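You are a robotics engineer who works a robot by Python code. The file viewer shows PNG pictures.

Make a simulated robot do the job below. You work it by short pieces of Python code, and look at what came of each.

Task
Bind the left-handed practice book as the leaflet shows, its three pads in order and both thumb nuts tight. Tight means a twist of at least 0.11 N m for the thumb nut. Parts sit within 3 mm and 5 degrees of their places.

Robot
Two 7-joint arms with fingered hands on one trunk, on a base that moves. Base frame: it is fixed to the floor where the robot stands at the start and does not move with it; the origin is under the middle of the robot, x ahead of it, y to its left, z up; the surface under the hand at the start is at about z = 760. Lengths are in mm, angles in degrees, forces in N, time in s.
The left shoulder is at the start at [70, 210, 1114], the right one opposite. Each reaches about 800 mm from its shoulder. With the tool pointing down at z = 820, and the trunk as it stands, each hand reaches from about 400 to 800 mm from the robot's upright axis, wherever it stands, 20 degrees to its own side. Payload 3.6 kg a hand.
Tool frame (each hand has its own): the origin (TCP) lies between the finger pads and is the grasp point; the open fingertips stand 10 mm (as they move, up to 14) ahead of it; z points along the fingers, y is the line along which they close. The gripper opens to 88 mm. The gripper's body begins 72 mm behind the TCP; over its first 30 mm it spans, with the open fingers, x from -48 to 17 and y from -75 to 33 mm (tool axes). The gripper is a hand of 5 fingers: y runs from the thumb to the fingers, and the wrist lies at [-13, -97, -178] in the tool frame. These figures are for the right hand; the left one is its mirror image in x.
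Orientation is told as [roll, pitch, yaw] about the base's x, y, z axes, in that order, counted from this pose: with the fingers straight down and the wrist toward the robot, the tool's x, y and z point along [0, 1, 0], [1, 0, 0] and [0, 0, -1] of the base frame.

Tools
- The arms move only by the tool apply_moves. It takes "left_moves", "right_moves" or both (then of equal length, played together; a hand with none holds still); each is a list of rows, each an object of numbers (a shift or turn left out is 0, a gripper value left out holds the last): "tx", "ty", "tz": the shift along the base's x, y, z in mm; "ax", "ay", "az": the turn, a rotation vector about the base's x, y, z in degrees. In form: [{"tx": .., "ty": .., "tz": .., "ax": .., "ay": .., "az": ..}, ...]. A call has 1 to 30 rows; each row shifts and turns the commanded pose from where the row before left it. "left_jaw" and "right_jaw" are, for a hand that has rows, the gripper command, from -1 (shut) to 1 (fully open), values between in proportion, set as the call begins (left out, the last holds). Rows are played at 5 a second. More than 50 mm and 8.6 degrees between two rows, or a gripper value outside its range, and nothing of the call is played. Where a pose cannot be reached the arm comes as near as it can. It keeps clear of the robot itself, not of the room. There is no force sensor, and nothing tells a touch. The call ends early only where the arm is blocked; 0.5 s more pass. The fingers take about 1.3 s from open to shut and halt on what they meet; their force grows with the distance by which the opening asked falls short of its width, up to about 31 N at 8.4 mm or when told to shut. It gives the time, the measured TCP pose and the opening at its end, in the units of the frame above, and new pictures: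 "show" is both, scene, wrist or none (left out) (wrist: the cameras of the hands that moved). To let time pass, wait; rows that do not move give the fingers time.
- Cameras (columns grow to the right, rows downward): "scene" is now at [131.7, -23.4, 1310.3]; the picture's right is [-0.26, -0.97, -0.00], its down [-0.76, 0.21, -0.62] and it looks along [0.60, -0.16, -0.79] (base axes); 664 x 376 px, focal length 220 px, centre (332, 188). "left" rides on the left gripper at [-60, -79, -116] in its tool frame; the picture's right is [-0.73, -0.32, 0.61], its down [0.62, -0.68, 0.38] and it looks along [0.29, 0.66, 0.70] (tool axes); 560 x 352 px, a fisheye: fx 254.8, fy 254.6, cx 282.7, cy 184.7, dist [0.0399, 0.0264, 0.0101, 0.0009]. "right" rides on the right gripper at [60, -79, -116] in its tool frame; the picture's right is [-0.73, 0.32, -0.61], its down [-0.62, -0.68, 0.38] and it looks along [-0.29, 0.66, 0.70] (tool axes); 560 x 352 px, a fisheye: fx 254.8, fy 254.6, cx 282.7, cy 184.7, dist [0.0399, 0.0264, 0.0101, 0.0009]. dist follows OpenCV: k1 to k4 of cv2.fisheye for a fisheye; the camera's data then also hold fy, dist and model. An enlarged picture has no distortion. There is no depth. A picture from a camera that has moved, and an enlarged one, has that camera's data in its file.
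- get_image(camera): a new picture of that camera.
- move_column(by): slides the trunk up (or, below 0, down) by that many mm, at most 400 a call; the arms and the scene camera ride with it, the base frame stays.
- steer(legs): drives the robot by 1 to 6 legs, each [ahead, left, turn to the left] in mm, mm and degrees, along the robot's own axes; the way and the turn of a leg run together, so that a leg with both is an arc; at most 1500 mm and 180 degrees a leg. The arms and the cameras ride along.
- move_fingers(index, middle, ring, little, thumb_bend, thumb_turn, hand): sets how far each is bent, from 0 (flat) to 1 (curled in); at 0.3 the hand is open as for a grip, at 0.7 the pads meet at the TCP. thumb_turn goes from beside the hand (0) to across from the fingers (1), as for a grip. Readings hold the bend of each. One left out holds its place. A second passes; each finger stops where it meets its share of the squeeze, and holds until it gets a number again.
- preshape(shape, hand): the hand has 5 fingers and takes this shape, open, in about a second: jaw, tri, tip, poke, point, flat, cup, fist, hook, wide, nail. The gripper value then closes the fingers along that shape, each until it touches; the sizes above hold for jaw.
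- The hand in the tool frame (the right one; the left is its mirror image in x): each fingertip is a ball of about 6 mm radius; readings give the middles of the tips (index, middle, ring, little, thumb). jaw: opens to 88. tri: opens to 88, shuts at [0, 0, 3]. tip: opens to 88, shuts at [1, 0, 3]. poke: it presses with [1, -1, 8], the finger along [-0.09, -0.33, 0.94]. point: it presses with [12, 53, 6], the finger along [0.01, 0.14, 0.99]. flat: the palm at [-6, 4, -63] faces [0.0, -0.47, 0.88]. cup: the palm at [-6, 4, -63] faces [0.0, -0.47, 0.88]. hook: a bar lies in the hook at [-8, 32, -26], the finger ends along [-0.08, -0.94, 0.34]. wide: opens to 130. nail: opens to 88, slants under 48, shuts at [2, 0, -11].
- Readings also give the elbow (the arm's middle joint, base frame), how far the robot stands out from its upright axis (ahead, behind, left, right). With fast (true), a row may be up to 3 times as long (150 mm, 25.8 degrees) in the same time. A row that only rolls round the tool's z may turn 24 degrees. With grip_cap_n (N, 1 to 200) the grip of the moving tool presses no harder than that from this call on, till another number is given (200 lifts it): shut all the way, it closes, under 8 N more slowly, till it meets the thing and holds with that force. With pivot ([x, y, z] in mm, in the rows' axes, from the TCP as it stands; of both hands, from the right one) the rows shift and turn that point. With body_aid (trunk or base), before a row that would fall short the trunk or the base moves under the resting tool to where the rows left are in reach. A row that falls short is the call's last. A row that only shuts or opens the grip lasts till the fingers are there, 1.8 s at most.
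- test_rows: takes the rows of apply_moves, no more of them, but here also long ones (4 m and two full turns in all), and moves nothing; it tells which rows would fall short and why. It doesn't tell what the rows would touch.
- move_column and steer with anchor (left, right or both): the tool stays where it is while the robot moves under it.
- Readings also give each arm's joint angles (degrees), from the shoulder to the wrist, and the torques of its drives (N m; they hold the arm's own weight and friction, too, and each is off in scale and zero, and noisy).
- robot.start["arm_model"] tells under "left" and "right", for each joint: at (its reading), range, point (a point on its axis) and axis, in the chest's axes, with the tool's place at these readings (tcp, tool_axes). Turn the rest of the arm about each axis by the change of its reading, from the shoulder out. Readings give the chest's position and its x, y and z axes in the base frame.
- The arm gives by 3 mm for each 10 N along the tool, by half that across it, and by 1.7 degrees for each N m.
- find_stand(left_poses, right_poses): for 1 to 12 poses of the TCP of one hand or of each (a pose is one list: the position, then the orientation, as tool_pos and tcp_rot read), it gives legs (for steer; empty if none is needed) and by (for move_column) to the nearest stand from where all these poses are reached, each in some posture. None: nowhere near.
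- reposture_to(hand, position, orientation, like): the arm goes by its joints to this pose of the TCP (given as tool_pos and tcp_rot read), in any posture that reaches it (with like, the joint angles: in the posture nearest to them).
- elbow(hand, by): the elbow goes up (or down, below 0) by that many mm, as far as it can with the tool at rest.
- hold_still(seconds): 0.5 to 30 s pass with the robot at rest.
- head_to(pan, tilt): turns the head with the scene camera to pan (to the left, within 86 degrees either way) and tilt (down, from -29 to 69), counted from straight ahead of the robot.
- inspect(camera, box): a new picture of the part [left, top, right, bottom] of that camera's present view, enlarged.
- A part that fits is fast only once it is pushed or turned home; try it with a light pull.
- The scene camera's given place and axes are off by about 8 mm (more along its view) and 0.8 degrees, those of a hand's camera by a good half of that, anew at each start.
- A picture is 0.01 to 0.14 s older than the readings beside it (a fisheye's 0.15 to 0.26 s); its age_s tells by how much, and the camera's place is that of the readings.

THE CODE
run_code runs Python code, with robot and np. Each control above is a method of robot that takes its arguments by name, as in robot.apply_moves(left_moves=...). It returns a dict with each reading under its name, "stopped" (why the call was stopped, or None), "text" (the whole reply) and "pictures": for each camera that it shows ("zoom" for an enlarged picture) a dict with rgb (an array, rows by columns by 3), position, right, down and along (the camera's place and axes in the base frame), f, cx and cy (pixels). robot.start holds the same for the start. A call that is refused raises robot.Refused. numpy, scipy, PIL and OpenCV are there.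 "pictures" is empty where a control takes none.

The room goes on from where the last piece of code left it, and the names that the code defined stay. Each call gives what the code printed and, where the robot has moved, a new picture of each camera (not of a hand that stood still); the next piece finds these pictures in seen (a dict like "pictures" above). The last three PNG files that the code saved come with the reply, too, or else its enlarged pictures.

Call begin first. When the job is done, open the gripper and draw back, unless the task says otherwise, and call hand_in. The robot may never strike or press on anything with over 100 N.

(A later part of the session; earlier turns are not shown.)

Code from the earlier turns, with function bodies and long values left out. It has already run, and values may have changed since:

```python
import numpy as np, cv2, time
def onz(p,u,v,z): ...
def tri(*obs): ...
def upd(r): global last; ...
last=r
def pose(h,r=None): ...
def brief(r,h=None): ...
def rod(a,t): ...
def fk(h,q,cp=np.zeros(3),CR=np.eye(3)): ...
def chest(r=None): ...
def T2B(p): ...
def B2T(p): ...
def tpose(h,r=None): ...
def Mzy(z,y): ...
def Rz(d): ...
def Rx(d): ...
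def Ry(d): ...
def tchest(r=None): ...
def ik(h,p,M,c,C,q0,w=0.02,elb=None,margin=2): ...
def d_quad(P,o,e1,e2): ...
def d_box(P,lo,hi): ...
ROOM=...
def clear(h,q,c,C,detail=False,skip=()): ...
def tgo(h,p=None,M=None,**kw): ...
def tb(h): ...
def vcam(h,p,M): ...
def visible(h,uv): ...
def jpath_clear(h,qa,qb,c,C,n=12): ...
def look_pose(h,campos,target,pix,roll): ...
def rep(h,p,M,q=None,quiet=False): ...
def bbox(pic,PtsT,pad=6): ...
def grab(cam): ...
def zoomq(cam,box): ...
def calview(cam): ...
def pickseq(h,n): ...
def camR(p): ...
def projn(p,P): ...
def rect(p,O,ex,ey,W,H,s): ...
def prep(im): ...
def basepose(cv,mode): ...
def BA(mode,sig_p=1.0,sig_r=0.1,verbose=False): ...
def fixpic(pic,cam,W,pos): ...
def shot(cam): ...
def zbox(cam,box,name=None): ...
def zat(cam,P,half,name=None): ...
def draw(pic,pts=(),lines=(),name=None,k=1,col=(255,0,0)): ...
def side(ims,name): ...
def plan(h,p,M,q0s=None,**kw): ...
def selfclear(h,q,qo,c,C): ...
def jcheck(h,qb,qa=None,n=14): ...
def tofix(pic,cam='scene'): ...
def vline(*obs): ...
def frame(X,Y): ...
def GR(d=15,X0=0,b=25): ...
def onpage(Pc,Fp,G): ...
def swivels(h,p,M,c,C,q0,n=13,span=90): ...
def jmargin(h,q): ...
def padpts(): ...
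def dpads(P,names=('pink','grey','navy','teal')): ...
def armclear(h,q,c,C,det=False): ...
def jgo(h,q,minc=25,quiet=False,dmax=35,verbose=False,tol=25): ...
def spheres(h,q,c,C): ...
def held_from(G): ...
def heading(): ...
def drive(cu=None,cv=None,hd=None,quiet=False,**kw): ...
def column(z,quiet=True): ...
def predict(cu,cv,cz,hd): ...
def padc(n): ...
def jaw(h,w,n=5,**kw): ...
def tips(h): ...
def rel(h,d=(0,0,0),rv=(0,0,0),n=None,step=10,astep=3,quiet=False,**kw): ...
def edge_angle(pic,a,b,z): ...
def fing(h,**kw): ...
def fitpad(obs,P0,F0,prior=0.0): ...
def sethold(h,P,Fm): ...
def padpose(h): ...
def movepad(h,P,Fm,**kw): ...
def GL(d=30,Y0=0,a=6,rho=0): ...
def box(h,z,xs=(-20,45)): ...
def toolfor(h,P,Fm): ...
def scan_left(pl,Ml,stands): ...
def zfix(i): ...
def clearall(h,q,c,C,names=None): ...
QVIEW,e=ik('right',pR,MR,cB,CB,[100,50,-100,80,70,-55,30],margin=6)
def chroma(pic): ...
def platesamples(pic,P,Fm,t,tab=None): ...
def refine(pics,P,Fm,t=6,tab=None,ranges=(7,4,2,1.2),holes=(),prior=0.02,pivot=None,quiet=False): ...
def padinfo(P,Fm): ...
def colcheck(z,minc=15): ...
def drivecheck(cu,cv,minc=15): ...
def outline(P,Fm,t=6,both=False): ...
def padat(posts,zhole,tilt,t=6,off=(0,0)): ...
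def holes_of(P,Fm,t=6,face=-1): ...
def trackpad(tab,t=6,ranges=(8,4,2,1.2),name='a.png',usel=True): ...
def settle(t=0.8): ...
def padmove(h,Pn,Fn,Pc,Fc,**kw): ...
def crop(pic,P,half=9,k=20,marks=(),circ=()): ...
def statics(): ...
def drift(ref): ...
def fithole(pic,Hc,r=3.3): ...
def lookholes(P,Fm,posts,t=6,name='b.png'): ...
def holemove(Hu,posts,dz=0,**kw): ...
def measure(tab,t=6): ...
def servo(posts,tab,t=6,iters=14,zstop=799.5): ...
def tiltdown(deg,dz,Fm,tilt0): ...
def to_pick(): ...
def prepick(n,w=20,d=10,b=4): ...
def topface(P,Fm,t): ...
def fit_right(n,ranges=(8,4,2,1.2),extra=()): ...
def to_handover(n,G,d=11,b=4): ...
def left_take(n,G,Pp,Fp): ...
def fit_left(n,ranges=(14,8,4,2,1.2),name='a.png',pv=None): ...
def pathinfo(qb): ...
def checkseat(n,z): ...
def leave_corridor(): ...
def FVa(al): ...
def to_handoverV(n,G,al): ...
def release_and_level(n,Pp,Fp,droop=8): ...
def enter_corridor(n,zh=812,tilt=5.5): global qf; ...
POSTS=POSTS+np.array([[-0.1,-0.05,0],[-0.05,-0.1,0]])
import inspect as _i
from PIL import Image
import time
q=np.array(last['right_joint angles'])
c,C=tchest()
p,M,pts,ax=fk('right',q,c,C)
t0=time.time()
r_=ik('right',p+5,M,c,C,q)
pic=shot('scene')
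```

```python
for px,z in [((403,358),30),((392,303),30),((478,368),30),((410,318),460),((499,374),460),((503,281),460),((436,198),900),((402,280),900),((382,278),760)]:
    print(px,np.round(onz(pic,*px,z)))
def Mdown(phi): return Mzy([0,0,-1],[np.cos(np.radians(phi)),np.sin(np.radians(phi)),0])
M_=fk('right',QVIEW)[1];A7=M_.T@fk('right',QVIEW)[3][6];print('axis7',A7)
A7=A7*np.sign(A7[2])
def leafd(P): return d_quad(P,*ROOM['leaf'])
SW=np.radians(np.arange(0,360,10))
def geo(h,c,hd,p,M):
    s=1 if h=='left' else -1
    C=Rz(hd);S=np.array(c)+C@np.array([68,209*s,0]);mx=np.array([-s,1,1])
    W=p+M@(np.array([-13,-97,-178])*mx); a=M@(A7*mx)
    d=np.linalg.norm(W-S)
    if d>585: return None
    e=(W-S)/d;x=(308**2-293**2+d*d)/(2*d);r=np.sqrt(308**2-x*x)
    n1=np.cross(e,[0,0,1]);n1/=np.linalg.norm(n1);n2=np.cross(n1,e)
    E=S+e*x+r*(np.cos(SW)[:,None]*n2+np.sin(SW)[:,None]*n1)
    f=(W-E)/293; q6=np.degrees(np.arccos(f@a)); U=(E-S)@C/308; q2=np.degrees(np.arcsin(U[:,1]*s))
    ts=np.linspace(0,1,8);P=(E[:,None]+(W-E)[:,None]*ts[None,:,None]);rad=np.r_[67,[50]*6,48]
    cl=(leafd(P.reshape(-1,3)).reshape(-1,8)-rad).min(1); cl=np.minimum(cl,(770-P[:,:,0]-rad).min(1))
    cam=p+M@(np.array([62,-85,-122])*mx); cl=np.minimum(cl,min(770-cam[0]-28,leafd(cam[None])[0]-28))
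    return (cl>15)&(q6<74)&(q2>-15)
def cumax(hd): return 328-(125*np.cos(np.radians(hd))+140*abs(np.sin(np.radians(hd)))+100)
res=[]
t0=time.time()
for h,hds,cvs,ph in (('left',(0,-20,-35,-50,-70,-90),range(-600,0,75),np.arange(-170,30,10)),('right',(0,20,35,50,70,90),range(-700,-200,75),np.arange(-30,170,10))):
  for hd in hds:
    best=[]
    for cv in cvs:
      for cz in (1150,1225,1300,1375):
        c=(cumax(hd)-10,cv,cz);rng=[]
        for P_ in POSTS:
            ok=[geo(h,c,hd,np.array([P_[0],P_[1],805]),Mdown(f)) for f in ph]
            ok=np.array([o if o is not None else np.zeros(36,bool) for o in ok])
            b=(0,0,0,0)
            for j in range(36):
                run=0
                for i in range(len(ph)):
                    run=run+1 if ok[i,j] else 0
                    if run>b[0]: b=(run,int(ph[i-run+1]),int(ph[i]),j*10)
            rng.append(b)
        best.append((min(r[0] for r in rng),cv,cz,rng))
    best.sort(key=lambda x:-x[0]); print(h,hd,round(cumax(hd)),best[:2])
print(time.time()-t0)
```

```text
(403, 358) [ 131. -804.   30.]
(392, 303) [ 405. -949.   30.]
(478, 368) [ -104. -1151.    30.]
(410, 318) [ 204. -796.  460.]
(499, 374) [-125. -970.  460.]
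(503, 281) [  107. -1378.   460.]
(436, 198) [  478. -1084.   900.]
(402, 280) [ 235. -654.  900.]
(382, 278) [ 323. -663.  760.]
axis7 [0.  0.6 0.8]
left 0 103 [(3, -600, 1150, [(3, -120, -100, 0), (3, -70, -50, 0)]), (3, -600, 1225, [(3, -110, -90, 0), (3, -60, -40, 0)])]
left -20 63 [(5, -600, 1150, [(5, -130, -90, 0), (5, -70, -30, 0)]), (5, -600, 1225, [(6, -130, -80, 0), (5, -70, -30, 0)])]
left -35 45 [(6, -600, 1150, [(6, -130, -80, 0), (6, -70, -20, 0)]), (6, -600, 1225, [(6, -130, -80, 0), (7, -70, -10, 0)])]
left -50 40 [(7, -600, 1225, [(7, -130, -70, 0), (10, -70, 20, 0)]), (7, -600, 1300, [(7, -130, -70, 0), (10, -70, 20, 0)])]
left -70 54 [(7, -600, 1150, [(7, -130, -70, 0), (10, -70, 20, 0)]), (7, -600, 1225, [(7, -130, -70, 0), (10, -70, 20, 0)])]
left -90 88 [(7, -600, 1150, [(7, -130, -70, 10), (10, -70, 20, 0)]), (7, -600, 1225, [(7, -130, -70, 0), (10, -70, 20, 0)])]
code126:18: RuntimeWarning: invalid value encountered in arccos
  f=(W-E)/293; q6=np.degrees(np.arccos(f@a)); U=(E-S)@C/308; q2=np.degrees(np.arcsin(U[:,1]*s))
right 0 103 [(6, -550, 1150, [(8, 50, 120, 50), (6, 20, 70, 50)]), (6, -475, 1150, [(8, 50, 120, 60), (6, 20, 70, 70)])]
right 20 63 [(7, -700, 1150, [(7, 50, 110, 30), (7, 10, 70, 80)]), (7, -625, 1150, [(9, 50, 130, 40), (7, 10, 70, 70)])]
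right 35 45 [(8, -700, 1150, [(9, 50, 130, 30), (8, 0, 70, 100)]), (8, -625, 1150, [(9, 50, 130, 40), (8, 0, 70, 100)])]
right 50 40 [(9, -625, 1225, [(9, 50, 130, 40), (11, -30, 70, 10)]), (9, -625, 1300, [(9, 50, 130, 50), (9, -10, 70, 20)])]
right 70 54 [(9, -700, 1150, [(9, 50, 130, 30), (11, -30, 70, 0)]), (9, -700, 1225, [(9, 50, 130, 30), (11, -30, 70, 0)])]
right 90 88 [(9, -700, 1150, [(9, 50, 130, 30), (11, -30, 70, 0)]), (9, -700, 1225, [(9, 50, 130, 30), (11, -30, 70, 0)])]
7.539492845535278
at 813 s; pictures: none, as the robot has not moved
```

```python
to_pick()
print(robot.start['pictures'].keys())
ps=robot.start['pictures']['scene']
Image.fromarray(ps['rgb']).resize((1328,752),Image.LANCZOS).save('a.png')
```

```text
left T [ 282.39 -287.   1658.  ] z [-0.57 -0.58  0.59] y [ 0.73 -0.03  0.68] w 13.5 q [104.6, 30.2, -93.0, 103.2, -87.5, -61.7, -91.2] elb [ 195.   78. 1466.] chest [-135. -269. 1401.] (242, 'lwall', 'elbow')
right T [ 355.4   -73.58 1059.9 ] z [-0.03  0.14 -0.99] y [ 0.98  0.19 -0.01] w 57.5 q [65.6, -5.7, -92.2, 75.7, 31.1, -69.0, 84.0] elb [ 209. -411. 1274.] chest [-135. -269. 1401.] (136, 'pads', 'fing')
dict_keys(['scene', 'right', 'left'])
at 838 s; pictures: scene, right, left, a.png
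```

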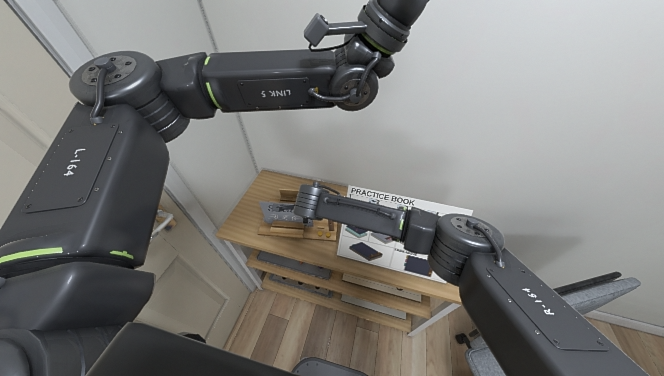

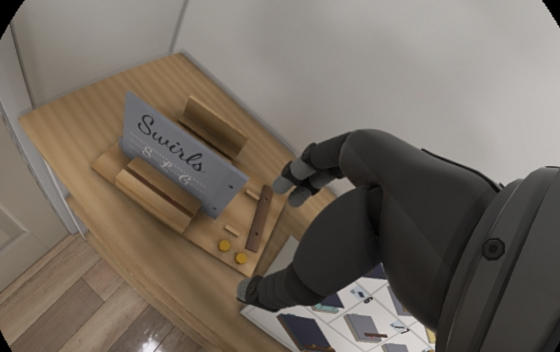

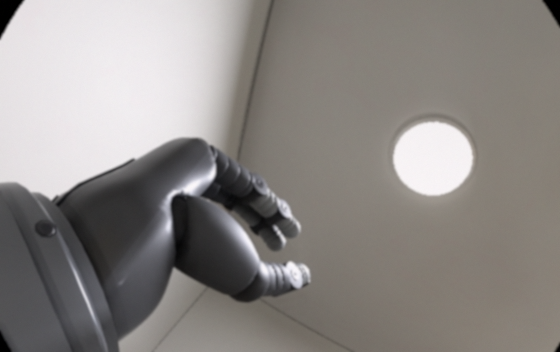

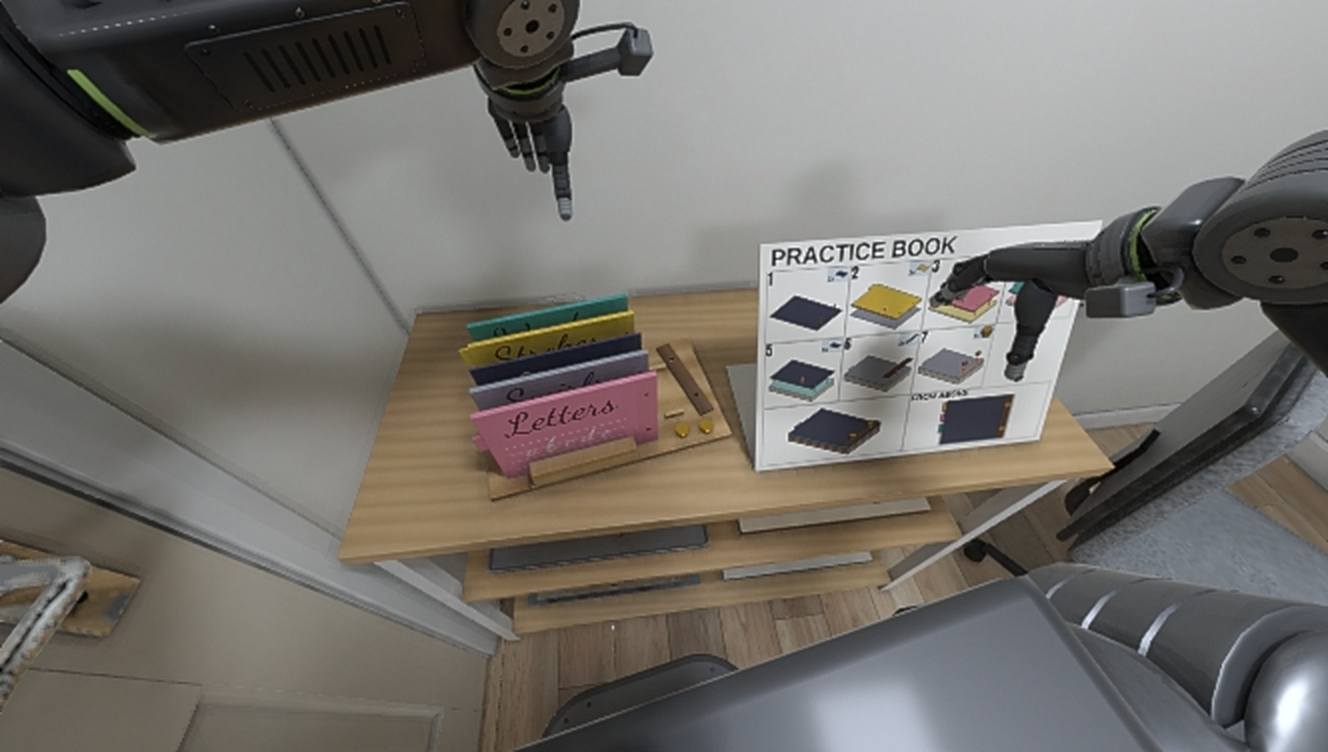

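```python
V1=zat('right',[540,-95,775],105,'a.png'); N1=zat('right',[457,-90,775],45)
drivecheck(-135,-110); drivecheck(60,-110)
colcheck(1300)
V2=zat('right',[540,-95,775],105,'b.png'); N2=zat('right',[457,-90,775],45)
side([N1['rgb'],N2['rgb']],'c.png')
tb('right');print(V1['rgb'].shape,N1['rgb'].shape,V1['position'],V2['position'])
```

```text
to -135 -110 {}
to 60 -110 {}
to 1300 {('right', 'pads'): (48, 'fing')}
Traceback (most recent call last):
  File "code128", line 4, in <module>
    V2=zat('right',[540,-95,775],105,'b.png'); N2=zat('right',[457,-90,775],45)
                                                  ~~~^^^^^^^^^^^^^^^^^^^^^^^^^^
  File "code14", line 14, in zoomq
    def zoomq(cam,box): return robot.inspect(camera=cam,box=[int(x) for x in box])['pictures']['zoom']
                               ~~~~~~~~~~~~~^^^^^^^^^^^^^^^^^^^^^^^^^^^^^^^^^^^^^^
Refused: 390 is not a number from 0 to 352
at 844 s; pictures: scene, right, left, a.png, b.png
```

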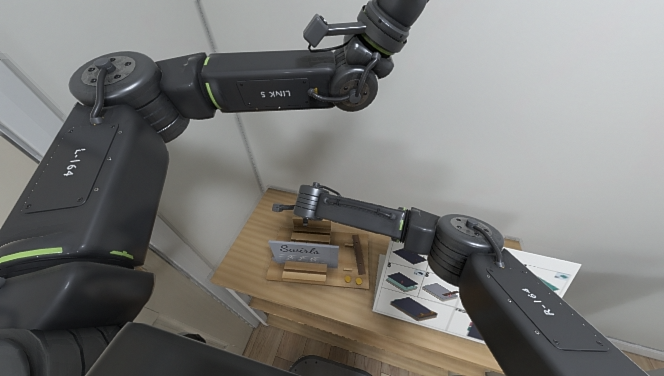

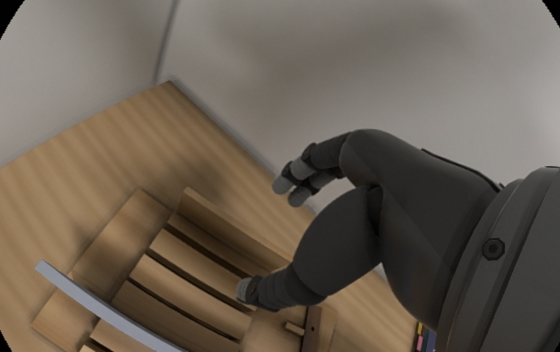

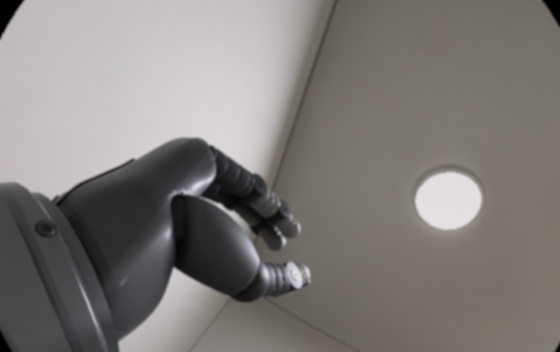

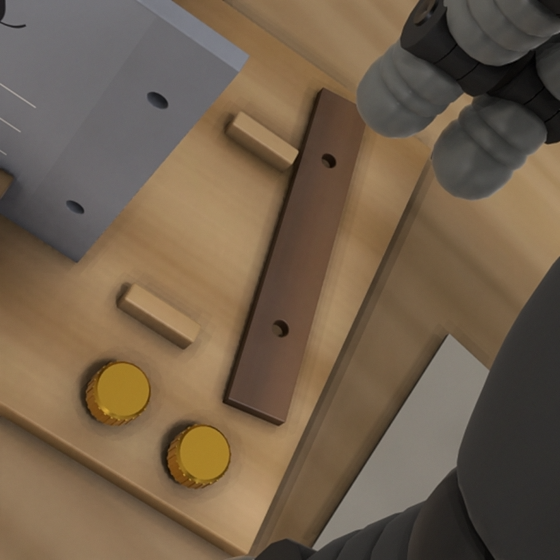

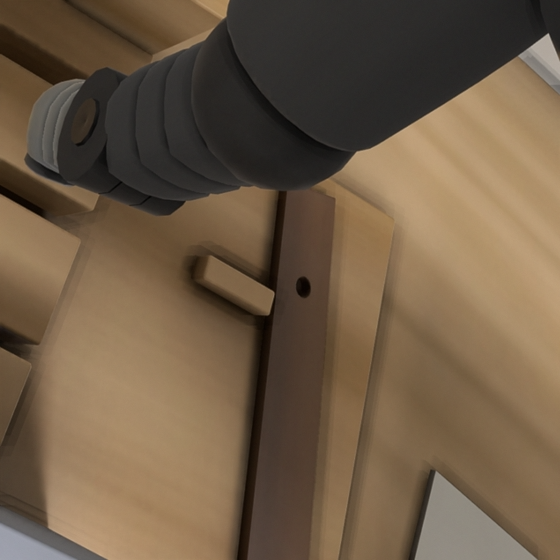

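```python
from scipy.spatial.transform import Rotation as Rot, Slerp
def pcheck(h,wps,q=None,c=None,C=None,n=6,verbose=True):
    if c is None: c,C=tchest()
    q=np.array(last[h+'_joint angles'],float) if q is None else np.array(q,float)
    p,M,_,_=fk(h,q,c,C); worst={}; emax=0
    for (p1,M1) in wps:
        p1=np.array(p1,float); sl=Slerp([0,1],Rot.from_matrix([M,M1]))
        for t in np.linspace(0,1,n+1)[1:]:
            q,e=ik(h,p+(p1-p)*t,sl(t).as_matrix(),c,C,q); emax=max(emax,e)
            for k,v in clearall(h,q,c,C).items():
                if k not in worst or v[0]<worst[k][0]: worst[k]=v
        p,M=p1,M1
        if verbose: print(p1.round(),q.round(),'elb',fk(h,q,c,C)[2][3].round(),{k:v for k,v in clearall(h,q,c,C).items() if v[0]<60})
    if verbose: print('worst',{k:v for k,v in worst.items() if v[0]<80},'err',round(emax,2))
    return min(v[0] for v in worst.values()),emax,q
def Mtilt(phi,t): 
    M=Mdown(phi); return Rot.from_rotvec(-M[:,1]*np.radians(t)).as_matrix()@M
print(Mtilt(-70,8).round(2))
for (px,py) in [(329,161),(281,329),(323,88),(226,401),(283,422)]: print(onz(V1,px,py,775).round(1))
print(onz(V2,303,286,775).round(1), tri((V1,329,161),(V2,303,286)))
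print(tpose('right')[0],last['right_joint angles'])
pcheck('right',[([570,-40,1000],Mdown(-20)),([575,-85,1000],Mtilt(-70,0)),([570,-88,880],Mtilt(-70,5)),([570,-88,785],Mtilt(-70,5))])
```

```text
[[ 0.93  0.34 -0.13]
 [ 0.34 -0.94 -0.05]
 [-0.14  0.   -0.99]]
[592.3 -80.4 775. ]
[ 516.6 -107.6  775. ]
[619.8 -57.8 775. ]
[ 479.4 -107.6  775. ]
[ 488.2 -129.2  775. ]
[590.  -81.4 775. ] (array([589.19, -79.84, 778.22]), [0.53, 0.53])
[548.9   83.42 959.6 ] [65.4, -5.7, -92.1, 75.7, 30.8, -69.0, 84.1]
[ 570.  -40. 1000.] [  93.   -1. -116.   87.   59.  -79.  119.] elb [ 433. -280. 1304.] {}
[ 575.  -85. 1000.] [ 104.  -18. -139.   68.  106.  -79.  146.] elb [ 409. -201. 1350.] {'leaf': (36, 'fing')}
[570. -88. 880.] [  81.  -21. -143.   46.   98.  -79.  139.] elb [ 398. -186. 1234.] {'pads': (43, 'hand')}
[570. -88. 785.] [  53.  -21. -104.   19.   47.  -79.  128.] elb [ 342. -177. 1131.] {'pads': (9, 'wrist')}
worst {'leaf': (36, 'fing'), 'pads': (9, 'wrist')} err 15.75
at 844 s; pictures: none, as the robot has not moved
```

```python
def geo2(h,c,hd,p,M):
    s=1 if h=='left' else -1
    C=Rz(hd);S=np.array(c)+C@np.array([68,209*s,0]);mx=np.array([-s,1,1])
    W=p+M@(np.array([-13,-97,-178])*mx); a=M@(A7*mx)
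    d=np.linalg.norm(W-S)
    if d>590: return None
    e=(W-S)/d;x=(308**2-293**2+d*d)/(2*d);r=np.sqrt(308**2-x*x)
    n1=np.cross(e,[0,0,1]);n1/=np.linalg.norm(n1);n2=np.cross(n1,e)
    E=S+e*x+r*(np.cos(SW)[:,None]*n2+np.sin(SW)[:,None]*n1)
    f=(W-E)/293; q6=np.degrees(np.arccos(np.clip(f@a,-1,1))); U=(E-S)@C/308; q2=np.degrees(np.arcsin(U[:,1]*s))
    ts=np.linspace(0,1,8);P=(E[:,None]+(W-E)[:,None]*ts[None,:,None]);rad=np.r_[67,[50]*6,48]
    cl=(leafd(P.reshape(-1,3)).reshape(-1,8)-rad).min(1); cl=np.minimum(cl,(770-P[:,:,0]-rad).min(1))
    cl=np.minimum(cl,(dpads(P.reshape(-1,3),('grey',)).reshape(-1,8)-rad).min(1))
    return cl,q6,q2,E,d
pS=np.array([570,-88,785.]);MS=Mtilt(-70,6)
for hd in (50,35,20,0,-20):
  for cv in (-200,-100,-25,50):
    o=[]
    for cz in (1200,1300,1400):
        g=geo2('right',(cumax(hd)-8,cv,cz),hd,pS,MS)
        if g is None: o.append(None); continue
        cl,q6,q2,E,d=g; m=np.minimum.reduce([81-q6,q2+23,cl*2]); j=m.argmax(); o.append((round(m[j]),round(d),round(q6[j]),round(q2[j]),round(cl[j]),int(j*10)))
    print(hd,cv,o)
```

```text
50 -200 [(29, 482, 52, 7, 27, 0), (28, 538, 53, 7, 27, 0), None]
50 -100 [(39, 430, 42, 18, 27, 0), (39, 492, 42, 18, 27, 0), (35, 565, 44, 12, 27, 350)]
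50 -25 [(45, 403, 31, 22, 27, 350), (46, 469, 32, 23, 27, 350), (45, 545, 36, 22, 27, 350)]
50 50 [(51, 389, 30, 35, 27, 350), (53, 456, 24, 30, 27, 340), (51, 534, 28, 28, 27, 340)]
35 -200 [(16, 527, 65, -6, 27, 10), (14, 579, 67, -7, 27, 10), None]
35 -100 [(27, 470, 54, 5, 27, 10), (27, 527, 53, 4, 27, 10), None]
35 -25 [(33, 437, 48, 15, 27, 10), (34, 498, 47, 14, 27, 10), (32, 570, 49, 10, 27, 10)]
35 50 [(43, 415, 38, 20, 27, 0), (43, 479, 38, 20, 27, 0), (40, 554, 40, 17, 27, 0)]
20 -200 [(2, 568, 77, -21, 27, 20), None, None]
20 -100 [(15, 507, 64, -8, 27, 20), (14, 561, 67, -7, 27, 30), None]
20 -25 [(23, 470, 58, 2, 27, 20), (22, 528, 56, -1, 27, 20), None]
20 50 [(30, 443, 48, 7, 27, 10), (29, 504, 52, 10, 27, 20), (29, 575, 51, 6, 27, 20)]
0 -200 [None, None, None]
0 -100 [(-1, 546, 82, -21, 27, 50), None, None]
0 -25 [(8, 507, 73, -13, 27, 40), (9, 561, 72, -14, 27, 50), None]
0 50 [(17, 476, 63, -6, 27, 30), (16, 533, 65, -5, 27, 40), None]
-20 -200 [None, None, None]
-20 -100 [None, None, None]
-20 -25 [None, None, None]
-20 50 [(0, 576, 81, -22, 20, 70), None, None]
at 844 s; pictures: none, as the robot has not moved
```

```python
colcheck(1400); drivecheck(-135,-270); drive(hd=35,quiet=True)
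cS=np.array([35,-180,1230.]);CS=Rz(35)
best=None
for q0 in ([80,0,-110,70,60,-60,130],[70,0,-90,60,30,-60,140],[90,10,-100,80,60,-60,160]):
    for q in swivels('right',pS,MS,cS,CS,np.array(q0,float),n=9,span=40):
        print(q.round(),fk('right',q,cS,CS)[2][3].round(),armclear('right',q,cS,CS,True))
    print()
    break
print(clearall('left',last['left_joint angles'],cS,CS))
```

```text
to 1400 {('right', 'pads'): (50, 'fing')}
to -135 -270 {}
[  86.   12. -145.   67.  101.  -74.  156.] [ 483. -177. 1185.] [ 47. -10. 131. 334.]
[  86.   12. -145.   67.  101.  -74.  156.] [ 483. -177. 1185.] [ 47. -10. 131. 334.]
[  86.   12. -145.   67.  101.  -74.  156.] [ 483. -177. 1185.] [ 47. -10. 131. 334.]
[  86.   12. -145.   67.  101.  -74.  156.] [ 483. -177. 1185.] [ 46. -10. 131. 334.]
[  82.   15. -136.   67.   93.  -79.  157.] [ 488. -194. 1171.] [ 35. -10. 131. 334.]
[  82.   15. -136.   67.   93.  -79.  157.] [ 488. -194. 1171.] [ 35. -10. 131. 334.]
[  82.   15. -136.   67.   93.  -79.  157.] [ 488. -194. 1171.] [ 34. -10. 131. 334.]
[  82.   15. -136.   67.   93.  -79.  157.] [ 488. -194. 1171.] [ 34. -10. 131. 334.]
[  82.   16. -136.   67.   93.  -79.  157.] [ 488. -194. 1171.] [ 34. -10. 131. 334.]

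{'leaf': (403, 'wrist'), 'pads': (354, 'wrist'), 'wall': (329, 'hand'), 'lwall': (26, 'elbow')}
at 850 s; pictures: scene, right, left
```

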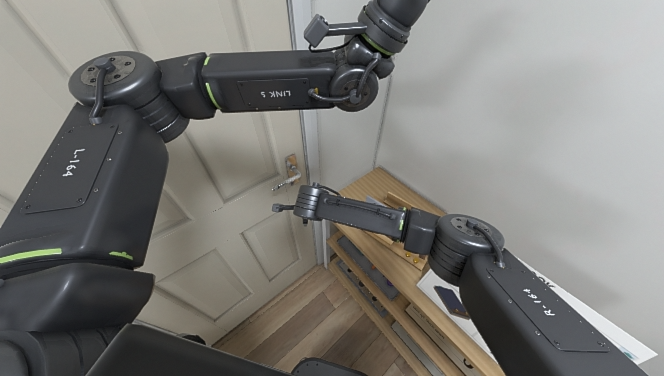

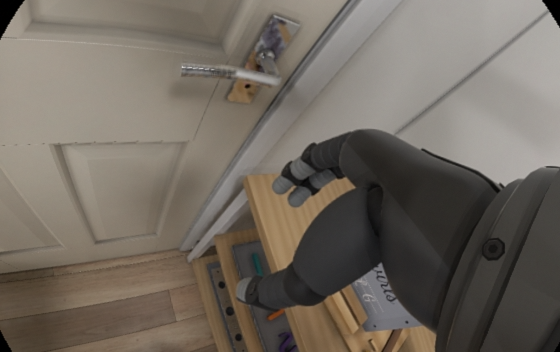

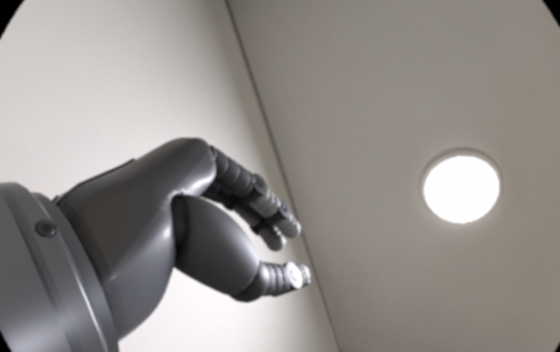

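```python
SW=np.radians(np.arange(0,360,5))
def geo3(h,c,hd,p,M):
    g=geo2(h,c,hd,p,M)
    if g is None: return None
    cl,q6,q2,E,d=g; s=1 if h=='left' else -1
    C=Rz(hd);S=np.array(c)+C@np.array([68,209*s,0]);mx=np.array([-s,1,1]);W=p+M@(np.array([-13,-97,-178])*mx)
    U=(E-S)@C/308;F=(W-E)@C/293;q1=np.arctan2(U[:,0],-U[:,2]);q2r=np.radians(q2)
    b0=np.c_[np.cos(q1),0*q1,np.sin(q1)];l0=np.c_[-np.sin(q1)*np.sin(q2r),s*np.cos(q2r),np.cos(q1)*np.sin(q2r)]
    q3=np.degrees(np.arctan2((F*l0).sum(1),(F*b0).sum(1)))
    cam=p+M@(np.array([62,-85,-122])*mx); cl=np.minimum(cl,min(770-cam[0]-25,leafd(cam[None])[0]-25))
    m=np.minimum.reduce([81-q6,q2+23,147-np.abs(q3),cl*0.8]);j=m.argmax()
    return m,dict(m=round(m[j]),d=round(d),q6=round(q6[j]),q2=round(q2[j]),q3=round(q3[j]),cl=round(cl[j]),E=E[j].round())
for hd in (50,35,20,0):
  for cv in (-180,-100,-25,50):
    o=[]
    for cz in (1200,1300,1400):
        g=geo3('right',(cumax(hd)-8,cv,cz),hd,pS,MS)
        o.append(None if g is None else tuple(v for k,v in g[1].items() if k!='E'))
    print(hd,cv,o)
def rangeof(h,c,hd,P_,ph,z=805,mm=8):
    ok=[]
    for f in ph:
        g=geo3(h,c,hd,np.array([P_[0],P_[1],z]),Mdown(f)); ok.append(g is not None and g[1]['m']>=mm)
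    f=np.array(ph)[ok]; return (int(f.min()),int(f.max())) if len(f) else None
for hd in (0,15,35):
  for cv in (-500,-425):
    print('posts',hd,cv,[[rangeof('right',(cumax(hd)-8,cv,cz),hd,P_,range(-30,160,10)) for P_ in POSTS] for cz in (1150,1250,1330)])
```

```text
50 -180 [(5, 470, 76, 34, -141, 27), (11, 528, 70, 28, -135, 27), None]
50 -100 [(8, 430, 33, -15, 135, 27), (13, 492, 68, 41, -133, 27), (19, 565, 62, 28, -124, 27)]
50 -25 [(13, 403, 23, -9, 134, 27), (14, 469, 67, 53, -127, 27), (22, 545, 57, 39, -122, 27)]
50 50 [(18, 389, 25, -5, 126, 27), (19, 456, 27, -4, 125, 27), (22, 534, 51, 47, -121, 27)]
35 -180 [(2, 515, 76, 10, -145, 27), (7, 568, 74, 5, -140, 27), None]
35 -100 [(5, 470, 75, 25, -142, 27), (9, 527, 72, 20, -134, 27), None]
35 -25 [(5, 437, 76, 40, -138, 27), (11, 498, 70, 33, -132, 27), (19, 570, 62, 20, -126, 27)]
35 50 [(8, 415, 20, -15, 136, 27), (14, 479, 66, 44, -133, 27), (22, 554, 58, 31, -124, 27)]
20 -180 [(0, 555, 81, -11, -146, 27), None, None]
20 -100 [(4, 507, 77, 3, -141, 27), (7, 561, 74, -1, -139, 27), None]
20 -25 [(5, 470, 74, 15, -142, 27), (10, 528, 71, 12, -137, 27), None]
20 50 [(6, 443, 75, 30, -138, 27), (12, 504, 69, 24, -135, 27), (19, 575, 62, 13, -126, 27)]
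0 -180 [None, None, None]
0 -100 [(0, 546, 80, -23, -143, 27), None, None]
0 -25 [(5, 507, 76, -10, -142, 27), (7, 561, 74, -13, -140, 27), None]
0 50 [(5, 476, 76, 4, -138, 27), (9, 533, 72, 0, -137, 27), None]
posts 0 -500 [[(50, 120), (10, 80)], [(50, 110), (30, 60)], [(50, 80), None]]
posts 0 -425 [[(50, 120), (20, 80)], [(50, 110), (30, 60)], [(60, 80), None]]
posts 15 -500 [[(50, 130), (10, 80)], [(50, 120), (20, 70)], [(50, 90), (30, 40)]]
posts 15 -425 [[(50, 130), (20, 80)], [(50, 120), (20, 70)], [(60, 90), (30, 40)]]
posts 35 -500 [[(50, 130), (10, 80)], [(50, 130), (-30, 80)], [(50, 110), (-30, 60)]]
posts 35 -425 [[(50, 130), (20, 80)], [(50, 130), (-30, 80)], [(60, 110), (-30, 60)]]
at 850 s; pictures: none, as the robot has not moved
```

```python
cS=np.array([28,-110,1385.]);CS=Rz(50)
g=geo3('right',cS,50,pS,MS);print(g[1])
qS,e=ik('right',pS,MS,cS,CS,np.array([70,25,-125,45,70,-62,150.]),w=0.002,elb=g[1]['E']);qS,e=ik('right',pS,MS,cS,CS,qS);print(qS.round(),e,clearall('right',qS,cS,CS))
pH=pS+[0,0,110]
qH,e=ik('right',pH,MS,cS,CS,qS);print(qH.round(),e,fk('right',qH,cS,CS)[2][3].round(),clearall('right',qH,cS,CS))
QTUCK=np.array([140,5,-93,62,-87,-60,-91.])
p,M,pts,_=fk('left',QTUCK,cS,CS);print(p.round(),pts[3].round(),pts[5].round(),clearall('left',QTUCK,cS,CS))
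print(jcheck('left',QTUCK)); print(jcheck('right',qH))
c,C=tchest();print(fk('right',qH,c,C)[0].round(), heading())
```

```text
{'m': 18, 'd': 559, 'q6': 63, 'q2': 29, 'q3': -126, 'cl': 27, 'E': array([ 482., -125., 1219.])}
[  55.   33. -127.   53.   81.  -64.  157.] 4.308425684169986e-07 {'leaf': (77, 'fore'), 'pads': (22, 'wrist'), 'wall': (131, 'cam'), 'lwall': (334, 'wrist')}
[  73.   48. -129.   84.   75.  -75.  165.] 0.009469528603774667 [ 528. -172. 1306.] {'leaf': (64, 'hand'), 'pads': (52, 'hand'), 'wall': (131, 'cam'), 'lwall': (334, 'wrist')}
[ 294.   31. 1891.] [  38.  229. 1620.] [ 295.  180. 1753.] {'leaf': (700, 'upper'), 'pads': (655, 'upper'), 'wall': (422, 'hand'), 'lwall': (91, 'elbow')}
((114, 'lwall', 'elbow'), array([144,  61]))
((28, 'leaf', 'fing'), array([144,  39]))
[ 399. -379.  908.] 36.05165809030038
at 850 s; pictures: none, as the robot has not moved
```

```python
def solve(h,c,hd,p,M,q0):
    g=geo3(h,c,hd,np.array(p,float),M)
    if g is None: return None
    q,e=ik(h,np.array(p,float),M,np.array(c,float),Rz(hd),np.array(q0,float),w=0.002,elb=g[1]['E']);q,e=ik(h,np.array(p,float),M,np.array(c,float),Rz(hd),q)
    return q,e,g[1]
cP=np.array([60,-470,1180.]);hP=15
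for P_,fs in ((POSTS[0],(50,90,125)),(POSTS[1],(20,50,78)),([660,-537],(90,))):
    for f in fs:
        q,e,g=solve('right',cP,hP,[P_[0],P_[1],805],Mdown(f),[70,20,-100,60,30,-60,30]);print(round(P_[0]),f,q.round(),round(e,2),g)
for hd,c in ((15,(60,-300,1250)),(35,(35,-300,1250)),(15,(0,-200,1250))):
    for f in (0,15):
        r_=solve('right',c,hd,[457,-90,780],Mdown(f),[70,20,-100,60,30,-60,60])
        if r_: q,e,g=r_;print('nut',hd,c,f,q.round(),round(e,2),g,clearall('right',q,np.array(c,float),Rz(hd)))
```

```text
633 50 [ 51.  54. -74.  95.  62. -40.   8.] 0.0 {'m': 17, 'd': 448, 'q6': 37, 'q2': 49, 'q3': -76, 'cl': 21, 'E': array([ 398., -836., 1061.])}
633 90 [  79.   47. -111.   76.  131.  -40.  -72.] 0.0 {'m': 37, 'd': 506, 'q6': 43, 'q2': 42, 'q3': -110, 'cl': 58, 'E': array([ 449., -795., 1129.])}
633 125 [  86.   30. -132.   55.  158.  -64. -116.] 0.0 {'m': 12, 'd': 557, 'q6': 69, 'q2': 26, 'q3': -131, 'cl': 23, 'E': array([ 480., -715., 1146.])}
713 20 [ 56.  43. -73.  81.  43. -48.  42.] 0.0 {'m': 13, 'd': 493, 'q6': 45, 'q2': 38, 'q3': -74, 'cl': 17, 'E': array([ 427., -785., 1051.])}
713 50 [ 72.  44. -98.  71.  91. -30. -11.] 0.0 {'m': 42, 'd': 521, 'q6': 30, 'q2': 39, 'q3': -97, 'cl': 52, 'E': array([ 449., -783., 1102.])}
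713 78 [  85.   33. -129.   53.  162.  -39.  -83.] 0.0 {'m': 13, 'd': 562, 'q6': 44, 'q2': 28, 'q3': -130, 'cl': 17, 'E': array([ 477., -725., 1143.])}
660 90 [  78.   43. -110.   67.  135.  -44.  -77.] 0.0 {'m': 33, 'd': 531, 'q6': 48, 'q2': 38, 'q3': -109, 'cl': 49, 'E': array([ 457., -775., 1123.])}
nut 15 (60, -300, 1250) 0 [  65.   -9. -119.   74.   34.  -77.  123.] 0.0 {'m': 8, 'd': 513, 'q6': 73, 'q2': -13, 'q3': -120, 'cl': 74, 'E': array([ 417., -347., 1110.])} {'leaf': (18, 'hand'), 'pads': (38, 'hand'), 'wall': (264, 'fing'), 'lwall': (387, 'cam')}
nut 15 (60, -300, 1250) 15 [  62.   -3. -115.   79.   25.  -72.  110.] 0.0 {'m': 14, 'd': 497, 'q6': 67, 'q2': -7, 'q3': -116, 'cl': 62, 'E': array([ 426., -378., 1099.])} {'leaf': (11, 'hand'), 'pads': (30, 'fing'), 'wall': (258, 'fing'), 'lwall': (411, 'cam')}
nut 35 (35, -300, 1250) 0 [  79.    7. -135.   90.   45.  -72.  145.] 0.0 {'m': 12, 'd': 465, 'q6': 68, 'q2': 3, 'q3': -135, 'cl': 72, 'E': array([ 463., -274., 1172.])} {'leaf': (18, 'hand'), 'pads': (38, 'hand'), 'wall': (240, 'elbow'), 'lwall': (387, 'cam')}
nut 35 (35, -300, 1250) 15 [  76.   13. -132.   94.   32.  -69.  134.] 0.0 {'m': 16, 'd': 450, 'q6': 65, 'q2': 9, 'q3': -131, 'cl': 62, 'E': array([ 478., -307., 1162.])} {'leaf': (11, 'hand'), 'pads': (30, 'fing'), 'wall': (226, 'elbow'), 'lwall': (411, 'cam')}
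nut 15 (0, -200, 1250) 0 [  74.    7. -128.   88.   33.  -69.  128.] 0.0 {'m': 16, 'd': 471, 'q6': 65, 'q2': 2, 'q3': -128, 'cl': 79, 'E': array([ 404., -322., 1148.])} {'leaf': (18, 'hand'), 'pads': (38, 'hand'), 'wall': (264, 'fing'), 'lwall': (387, 'cam')}
nut 15 (0, -200, 1250) 15 [  71.   13. -123.   91.   24.  -63.  114.] 0.0 {'m': 23, 'd': 461, 'q6': 58, 'q2': 9, 'q3': -123, 'cl': 69, 'E': array([ 405., -357., 1136.])} {'leaf': (11, 'hand'), 'pads': (30, 'fing'), 'wall': (258, 'fing'), 'lwall': (411, 'cam')}
at 850 s; pictures: none, as the robot has not moved
```

```python
hS=42;cS=np.array([28,-75,1400.]);CS=Rz(hS)
print(cumax(hS),clearall('left',QTUCK,cS,CS))
qS,e,g=solve('right',cS,hS,pS,MS,qS);print(qS.round(),g)
qA,e,g=solve('right',cS,hS,[585,-50,985],Mtilt(-50,0),qS);print(qA.round(),e,g,clearall('right',qA,cS,CS))
pcheck('right',[([580,-75,930],Mtilt(-60,0)),([570,-88,860],Mtilt(-70,4)),(pS,MS)],q=qA,c=cS,C=CS)
c,C=tchest();print(fk('right',qA,c,CS)[0].round(),jcheck('right',qA))
```

```text
41.42861192508559 {'leaf': (703, 'upper'), 'pads': (640, 'upper'), 'wall': (390, 'wrist'), 'lwall': (60, 'elbow')}
[  53.   24. -130.   44.   82.  -62.  151.] {'m': 18, 'd': 576, 'q6': 62, 'q2': 20, 'q3': -129, 'cl': 27, 'E': array([ 455., -116., 1215.])}
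[  92.   43. -142.  100.   64.  -75.  162.] 5.373852255478515e-08 {'m': 8, 'd': 428, 'q6': 72, 'q2': 39, 'q3': -139, 'cl': 167, 'E': array([ 526., -171., 1389.])} {'leaf': (79, 'hand'), 'pads': (90, 'fing'), 'wall': (151, 'fing'), 'lwall': (304, 'cam')}
[580. -75. 930.] [  83.   41. -141.   91.   67.  -71.  168.] elb [ 521. -163. 1349.] {}
[570. -88. 860.] [  70.   35. -136.   72.   77.  -67.  164.] elb [ 502. -142. 1290.] {'pads': (33, 'hand')}
[570. -88. 785.] [  54.   24. -132.   44.   84.  -61.  151.] elb [ 454. -113. 1216.] {'pads': (22, 'wrist')}
worst {'leaf': (64, 'hand'), 'pads': (22, 'wrist')} err 0.0
[ 426. -244.  984.] ((40, 'leaf', 'fing'), array([144,  39]))
at 850 s; pictures: none, as the robot has not moved
```

```python
hS=37;cS=np.array([30,-60,1400.]);CS=Rz(hS)
QTUCK=np.array([146,0,-93,62,-87,-60,-91.])
print(cumax(hS),clearall('left',QTUCK,cS,CS))
qS,e,g=solve('right',cS,hS,pS,MS,qS);print(qS.round(),g)
qA,e,g=solve('right',cS,hS,[585,-50,1000],Mtilt(-40,0),qS);print(qA.round(),e,g,clearall('right',qA,cS,CS))
drive(-200,-270,quiet=True); drive(hd=hS,quiet=True)
jgo('left',QTUCK)
jgo('right',qA)
upd(robot.preshape(shape='nail',hand='right')); print(last['right_grip_width'],last['right_fingertips'])
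for w in (40,32,22): jaw('right',w,n=6)
jaw('right',34,n=6)
upd(robot.head_to(pan=-30,tilt=52))
```

```text
43.91645800280162 {'leaf': (697, 'upper'), 'pads': (624, 'upper'), 'wall': (384, 'wrist'), 'lwall': (89, 'elbow')}
[  52.   21. -127.   40.   78.  -64.  147.] {'m': 18, 'd': 581, 'q6': 63, 'q2': 16, 'q3': -126, 'cl': 27, 'E': array([ 442., -121., 1209.])}
[  92.   43. -138.  104.   55.  -77.  154.] 4.906924993743528e-08 {'m': 7, 'd': 413, 'q6': 74, 'q2': 40, 'q3': -135, 'cl': 182, 'E': array([ 518., -201., 1389.])} {'leaf': (81, 'fing'), 'pads': (97, 'fing'), 'wall': (146, 'fing'), 'lwall': (307, 'cam')}
left T [  61.48 -269.44 1900.1 ] z [-0.19 -0.97  0.13] y [-0.    0.14  0.99] w 13.5 q [143.7, 0.3, -88.5, 62.4, -90.9, -57.2, -91.2] elb [-114.   22. 1648.] chest [-201. -270. 1399.] (293, 'lwall', 'elbow')
right T [ 351.4  -263.82  999.2 ] z [-0. -0. -1.] y [ 0.77 -0.64  0.  ] w 57.7 q [92.8, 43.1, -138.7, 105.1, 55.5, -76.7, 154.5] elb [ 287. -414. 1390.] chest [-202. -273. 1400.] (113, 'leaf', 'fing')
82.6 [[0.8, 50.3, 2.5], [-7.9, -3.3, -36.2], [-21.0, -4.8, -47.1], [-31.0, -7.1, -52.3], [0.3, -50.6, 1.1]]
right width 39.4 [[1.7, 26.1, -10.3], [-7.1, -2.9, -40.0], [-20.9, -5.8, -46.0], [-31.0, -7.1, -52.3], [0.1, -25.5, -11.5]]
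right width 32.2 [[0.1, 22.0, -10.5], [-7.1, -2.9, -40.0], [-20.9, -5.8, -46.0], [-31.0, -7.1, -52.3], [1.4, -23.3, -11.7]]
right width 22.6 [[1.3, 17.6, -11.2], [-7.0, -2.9, -39.1], [-21.1, -5.7, -47.8], [-31.0, -7.1, -52.3], [0.7, -16.8, -12.3]]
right width 34.0 [[1.2, 22.9, -11.3], [-7.0, -2.9, -39.1], [-21.1, -5.7, -47.8], [-31.0, -7.1, -52.3], [0.9, -22.8, -11.8]]
at 870 s; pictures: scene, right, left
```

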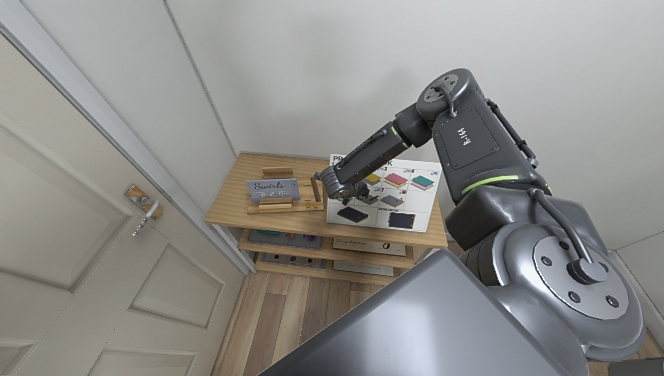

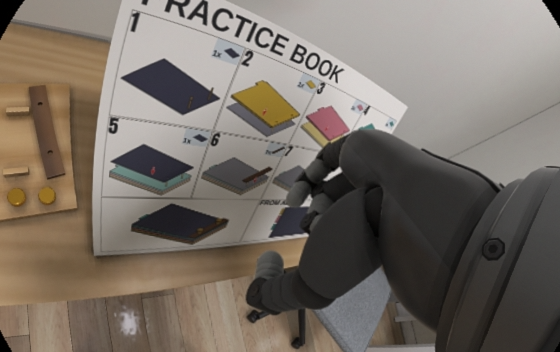

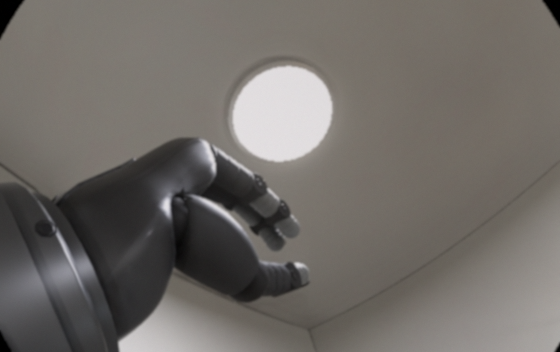

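```python
drivecheck(-200,-60); drivecheck(-40,-60); drivecheck(30,-60)
c,C=tchest();print(c,heading())
wps=[([580,-72,930],Mtilt(-58,0)),([570,-88,860],Mtilt(-70,5))]
m_,e_,q_=pcheck('right',wps+[(pS,MS)])
if m_>10 and e_<1:
    for p_,M_ in wps: tgo('right',p_,M_,step=15,astep=4)
settle(0.6)
V3=zat('right',[552,-94,776],90,'a.png')
```

```text
to -200 -60 {}
to -40 -60 {('right', 'leaf'): (66, 'fing')}
to 30 -60 {('right', 'leaf'): (66, 'fing')}
[  27.16  -60.52 1399.6 ] 36.81033681823151
[580. -72. 930.] [  80.   38. -135.   89.   63.  -74.  163.] elb [ 508. -178. 1337.] {}
[570. -88. 860.] [  67.   32. -131.   68.   74.  -70.  159.] elb [ 488. -154. 1279.] {'pads': (34, 'hand')}
[570. -88. 785.] [  52.   20. -128.   38.   79.  -64.  146.] elb [ 435. -118. 1206.] {'pads': (22, 'wrist')}
worst {'leaf': (66, 'hand'), 'pads': (22, 'wrist')} err 0.01
right T [582.17 -71.04 928.2 ] z [-0.  0. -1.] y [ 0.53 -0.85 -0.  ] w 34.0 q [79.6, 38.2, -134.7, 88.8, 62.7, -73.8, 163.4] elb [ 510. -180. 1335.] chest [  30.  -61. 1403.] (6, 'pads', 'fing')
right T [569.7  -87.59 859.9 ] z [-0.08 -0.03 -1.  ] y [ 0.34 -0.94  0.  ] w 34.0 q [66.8, 32.3, -129.3, 69.1, 72.6, -71.5, 159.8] elb [ 486. -160. 1277.] chest [  30.  -61. 1403.] (-5, 'pads', 'hand')
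at 880 s; pictures: scene, right, left, a.png
```

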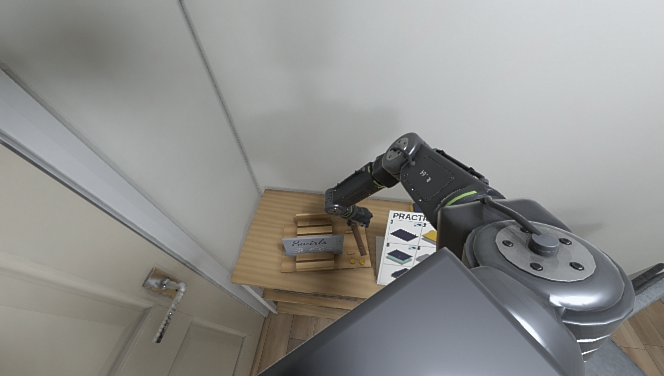

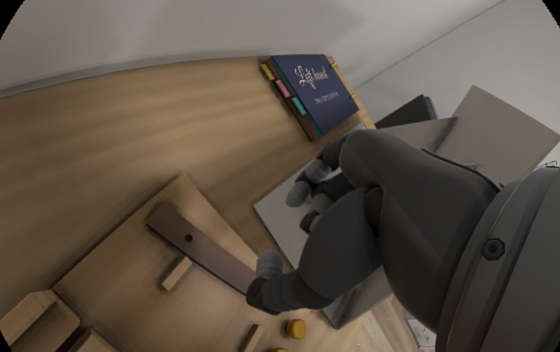

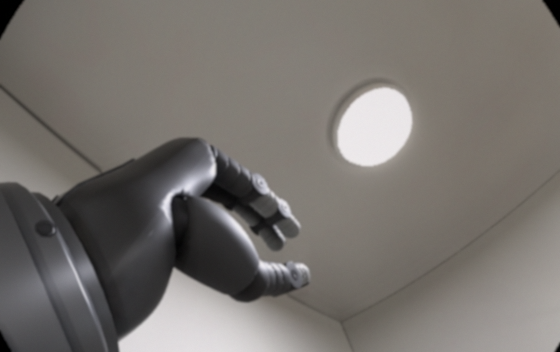

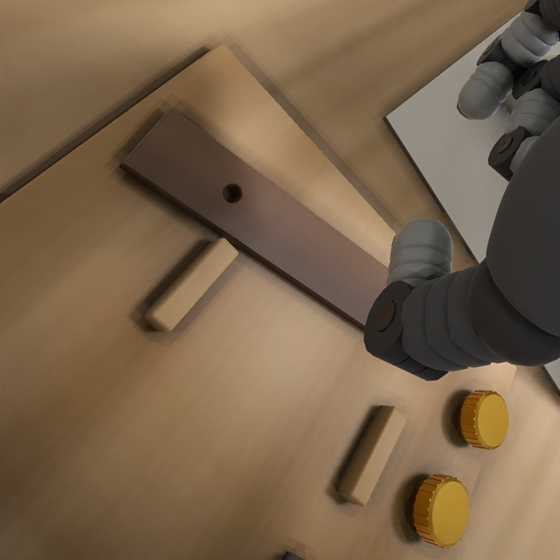

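```python
dpads.__defaults__=(('grey',),)
print('hole',tri((V1,329,161),(V2,303,286),(V3,232,193)),tri((V2,303,286),(V3,232,193)))
print('cornerL',tri((V1,323,88),(V3,122,163)))
print('cornerR',tri((V2,335,197),(V3,171,109)))
print('plate FR',tri((V2,393,221),(V3,223,44)))
print('nut1',tri((V1,123,387),(V3,448,510)),'nut2',tri((V1,203,451),(V3,490,419)))
Z1=zat('right',[600,-77,775],35);Z2=zat('right',[460,-90,778],35)
side([Z1['rgb'],Z2['rgb']],'a.png')
Z3=zat('scene',[540,-95,775],100,'b.png')
```

```text
hole (array([589.12, -79.61, 778.19]), [0.72, 0.38, 0.45]) (array([588.96, -79.55, 777.66]), [0.18, 0.18])
cornerL (array([616.93, -57.09, 777.87]), [0.7, 0.7])
cornerR (array([624.16, -78.39, 778.55]), [0.26, 0.26])
plate FR (array([ 637.78, -113.08,  770.22]), [0.17, 0.17])
nut1 (array([452.42, -74.83, 786.36]), [0.15, 0.15]) nut2 (array([ 454.44, -109.93,  785.84]), [0.26, 0.26])
at 880 s; pictures: a.png, b.png
```

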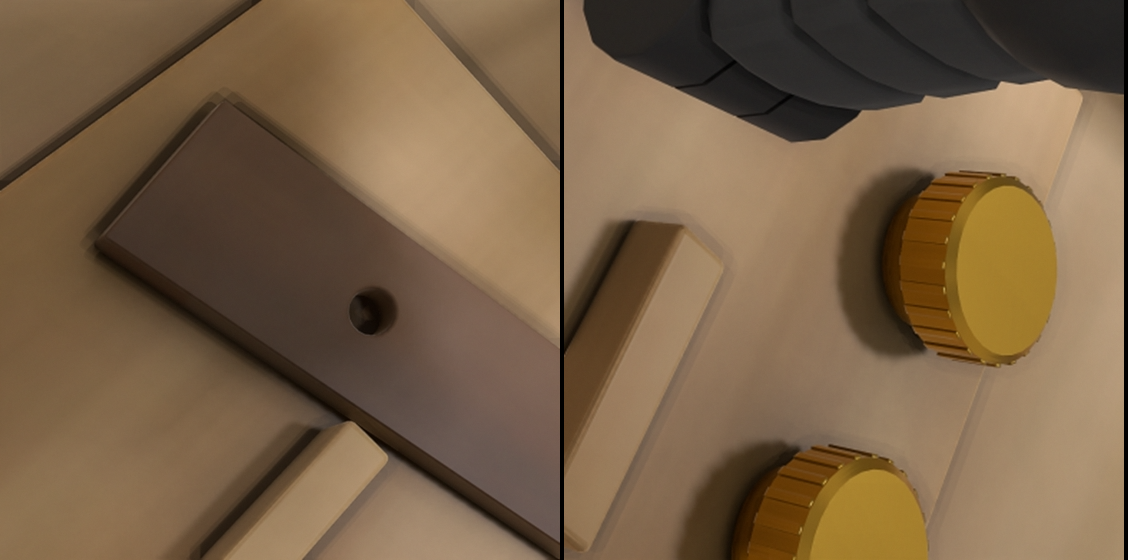

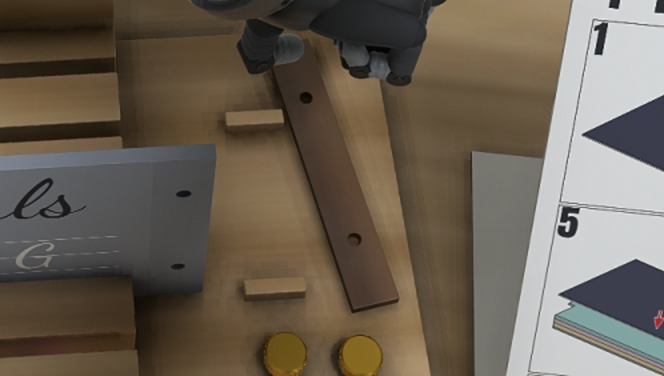

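```python
hn=onz(V1,281,329,778);hf=np.array([589.0,-79.6,777.7]);print(hn,np.linalg.norm(hn-hf))
sd=(hf-hn)*[1,1,0];sd/=np.linalg.norm(sd);phS=np.degrees(np.arctan2(sd[1],sd[0]))-90;print(phS)
MS=Mtilt(phS,11)
gp=hf-30*sd;gp[2]=777.5   # where the tip balls' middle should be
pS=gp-MS@np.array([1,0,-11.4]);print(pS)
c,C=tchest()
pcheck('right',[(pS+[0,0,60],MS),(pS+[0,0,20],MS),(pS,MS)],c=c-[0,0,28],C=C)
tgo('right',pS+[0,0,88],MS);colcheck(c[2]-28)
tgo('right',pS+[0,0,22],MS);settle(0.8)
V4=zat('right',gp+[0,0,8],50,'a.png');Z3=zat('scene',gp,60,'b.png');print(tips('right').round(1))
```

```text
[ 514.86 -107.19  778.  ] 79.10804928723945
-69.58501142855364
[557.93 -91.17 766.5 ]
[558. -91. 827.] [  65.   31. -128.   64.   77.  -73.  152.] elb [ 485. -153. 1241.] {'pads': (25, 'hand')}
[558. -91. 787.] [  58.   25. -127.   51.   79.  -69.  147.] elb [ 461. -134. 1206.] {'pads': (21, 'wrist')}
[558. -91. 767.] [  53.   21. -126.   41.   80.  -67.  143.] elb [ 443. -123. 1186.] {'pads': (20, 'wrist')}
worst {'leaf': (72, 'fore'), 'pads': (20, 'wrist')} err 0.0
right T [559.52 -91.16 855.5 ] z [-0.18 -0.06 -0.98] y [ 0.34 -0.94 -0.  ] w 34.0 q [66.8, 31.0, -130.2, 66.6, 78.8, -72.2, 153.4] elb [ 488. -152. 1273.] chest [  29.  -60. 1400.] (-9, 'pads', 'hand')
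to 1374.9 {('right', 'leaf'): (69, 'hand'), ('right', 'pads'): (24, 'hand')}
right T [557.91 -91.2  790.  ] z [-0.19 -0.06 -0.98] y [ 0.35 -0.94 -0.01] w 34.0 q [58.3, 24.9, -128.0, 51.4, 80.0, -68.7, 147.0] elb [ 461. -135. 1212.] chest [  30.  -61. 1376.] (-35, 'pads', 'wrist')
Traceback (most recent call last):
  File "code139", line 10, in <module>
    V4=zat('right',gp+[0,0,8],50,'a.png');Z3=zat('scene',gp,60,'b.png');print(tips('right').round(1))
                                                                              ^^^^^^^^^^^^^^^^^^^
AttributeError: 'list' object has no attribute 'round'. Did you mean: 'count'?
at 884 s; pictures: scene, right, left, a.png, b.png
```

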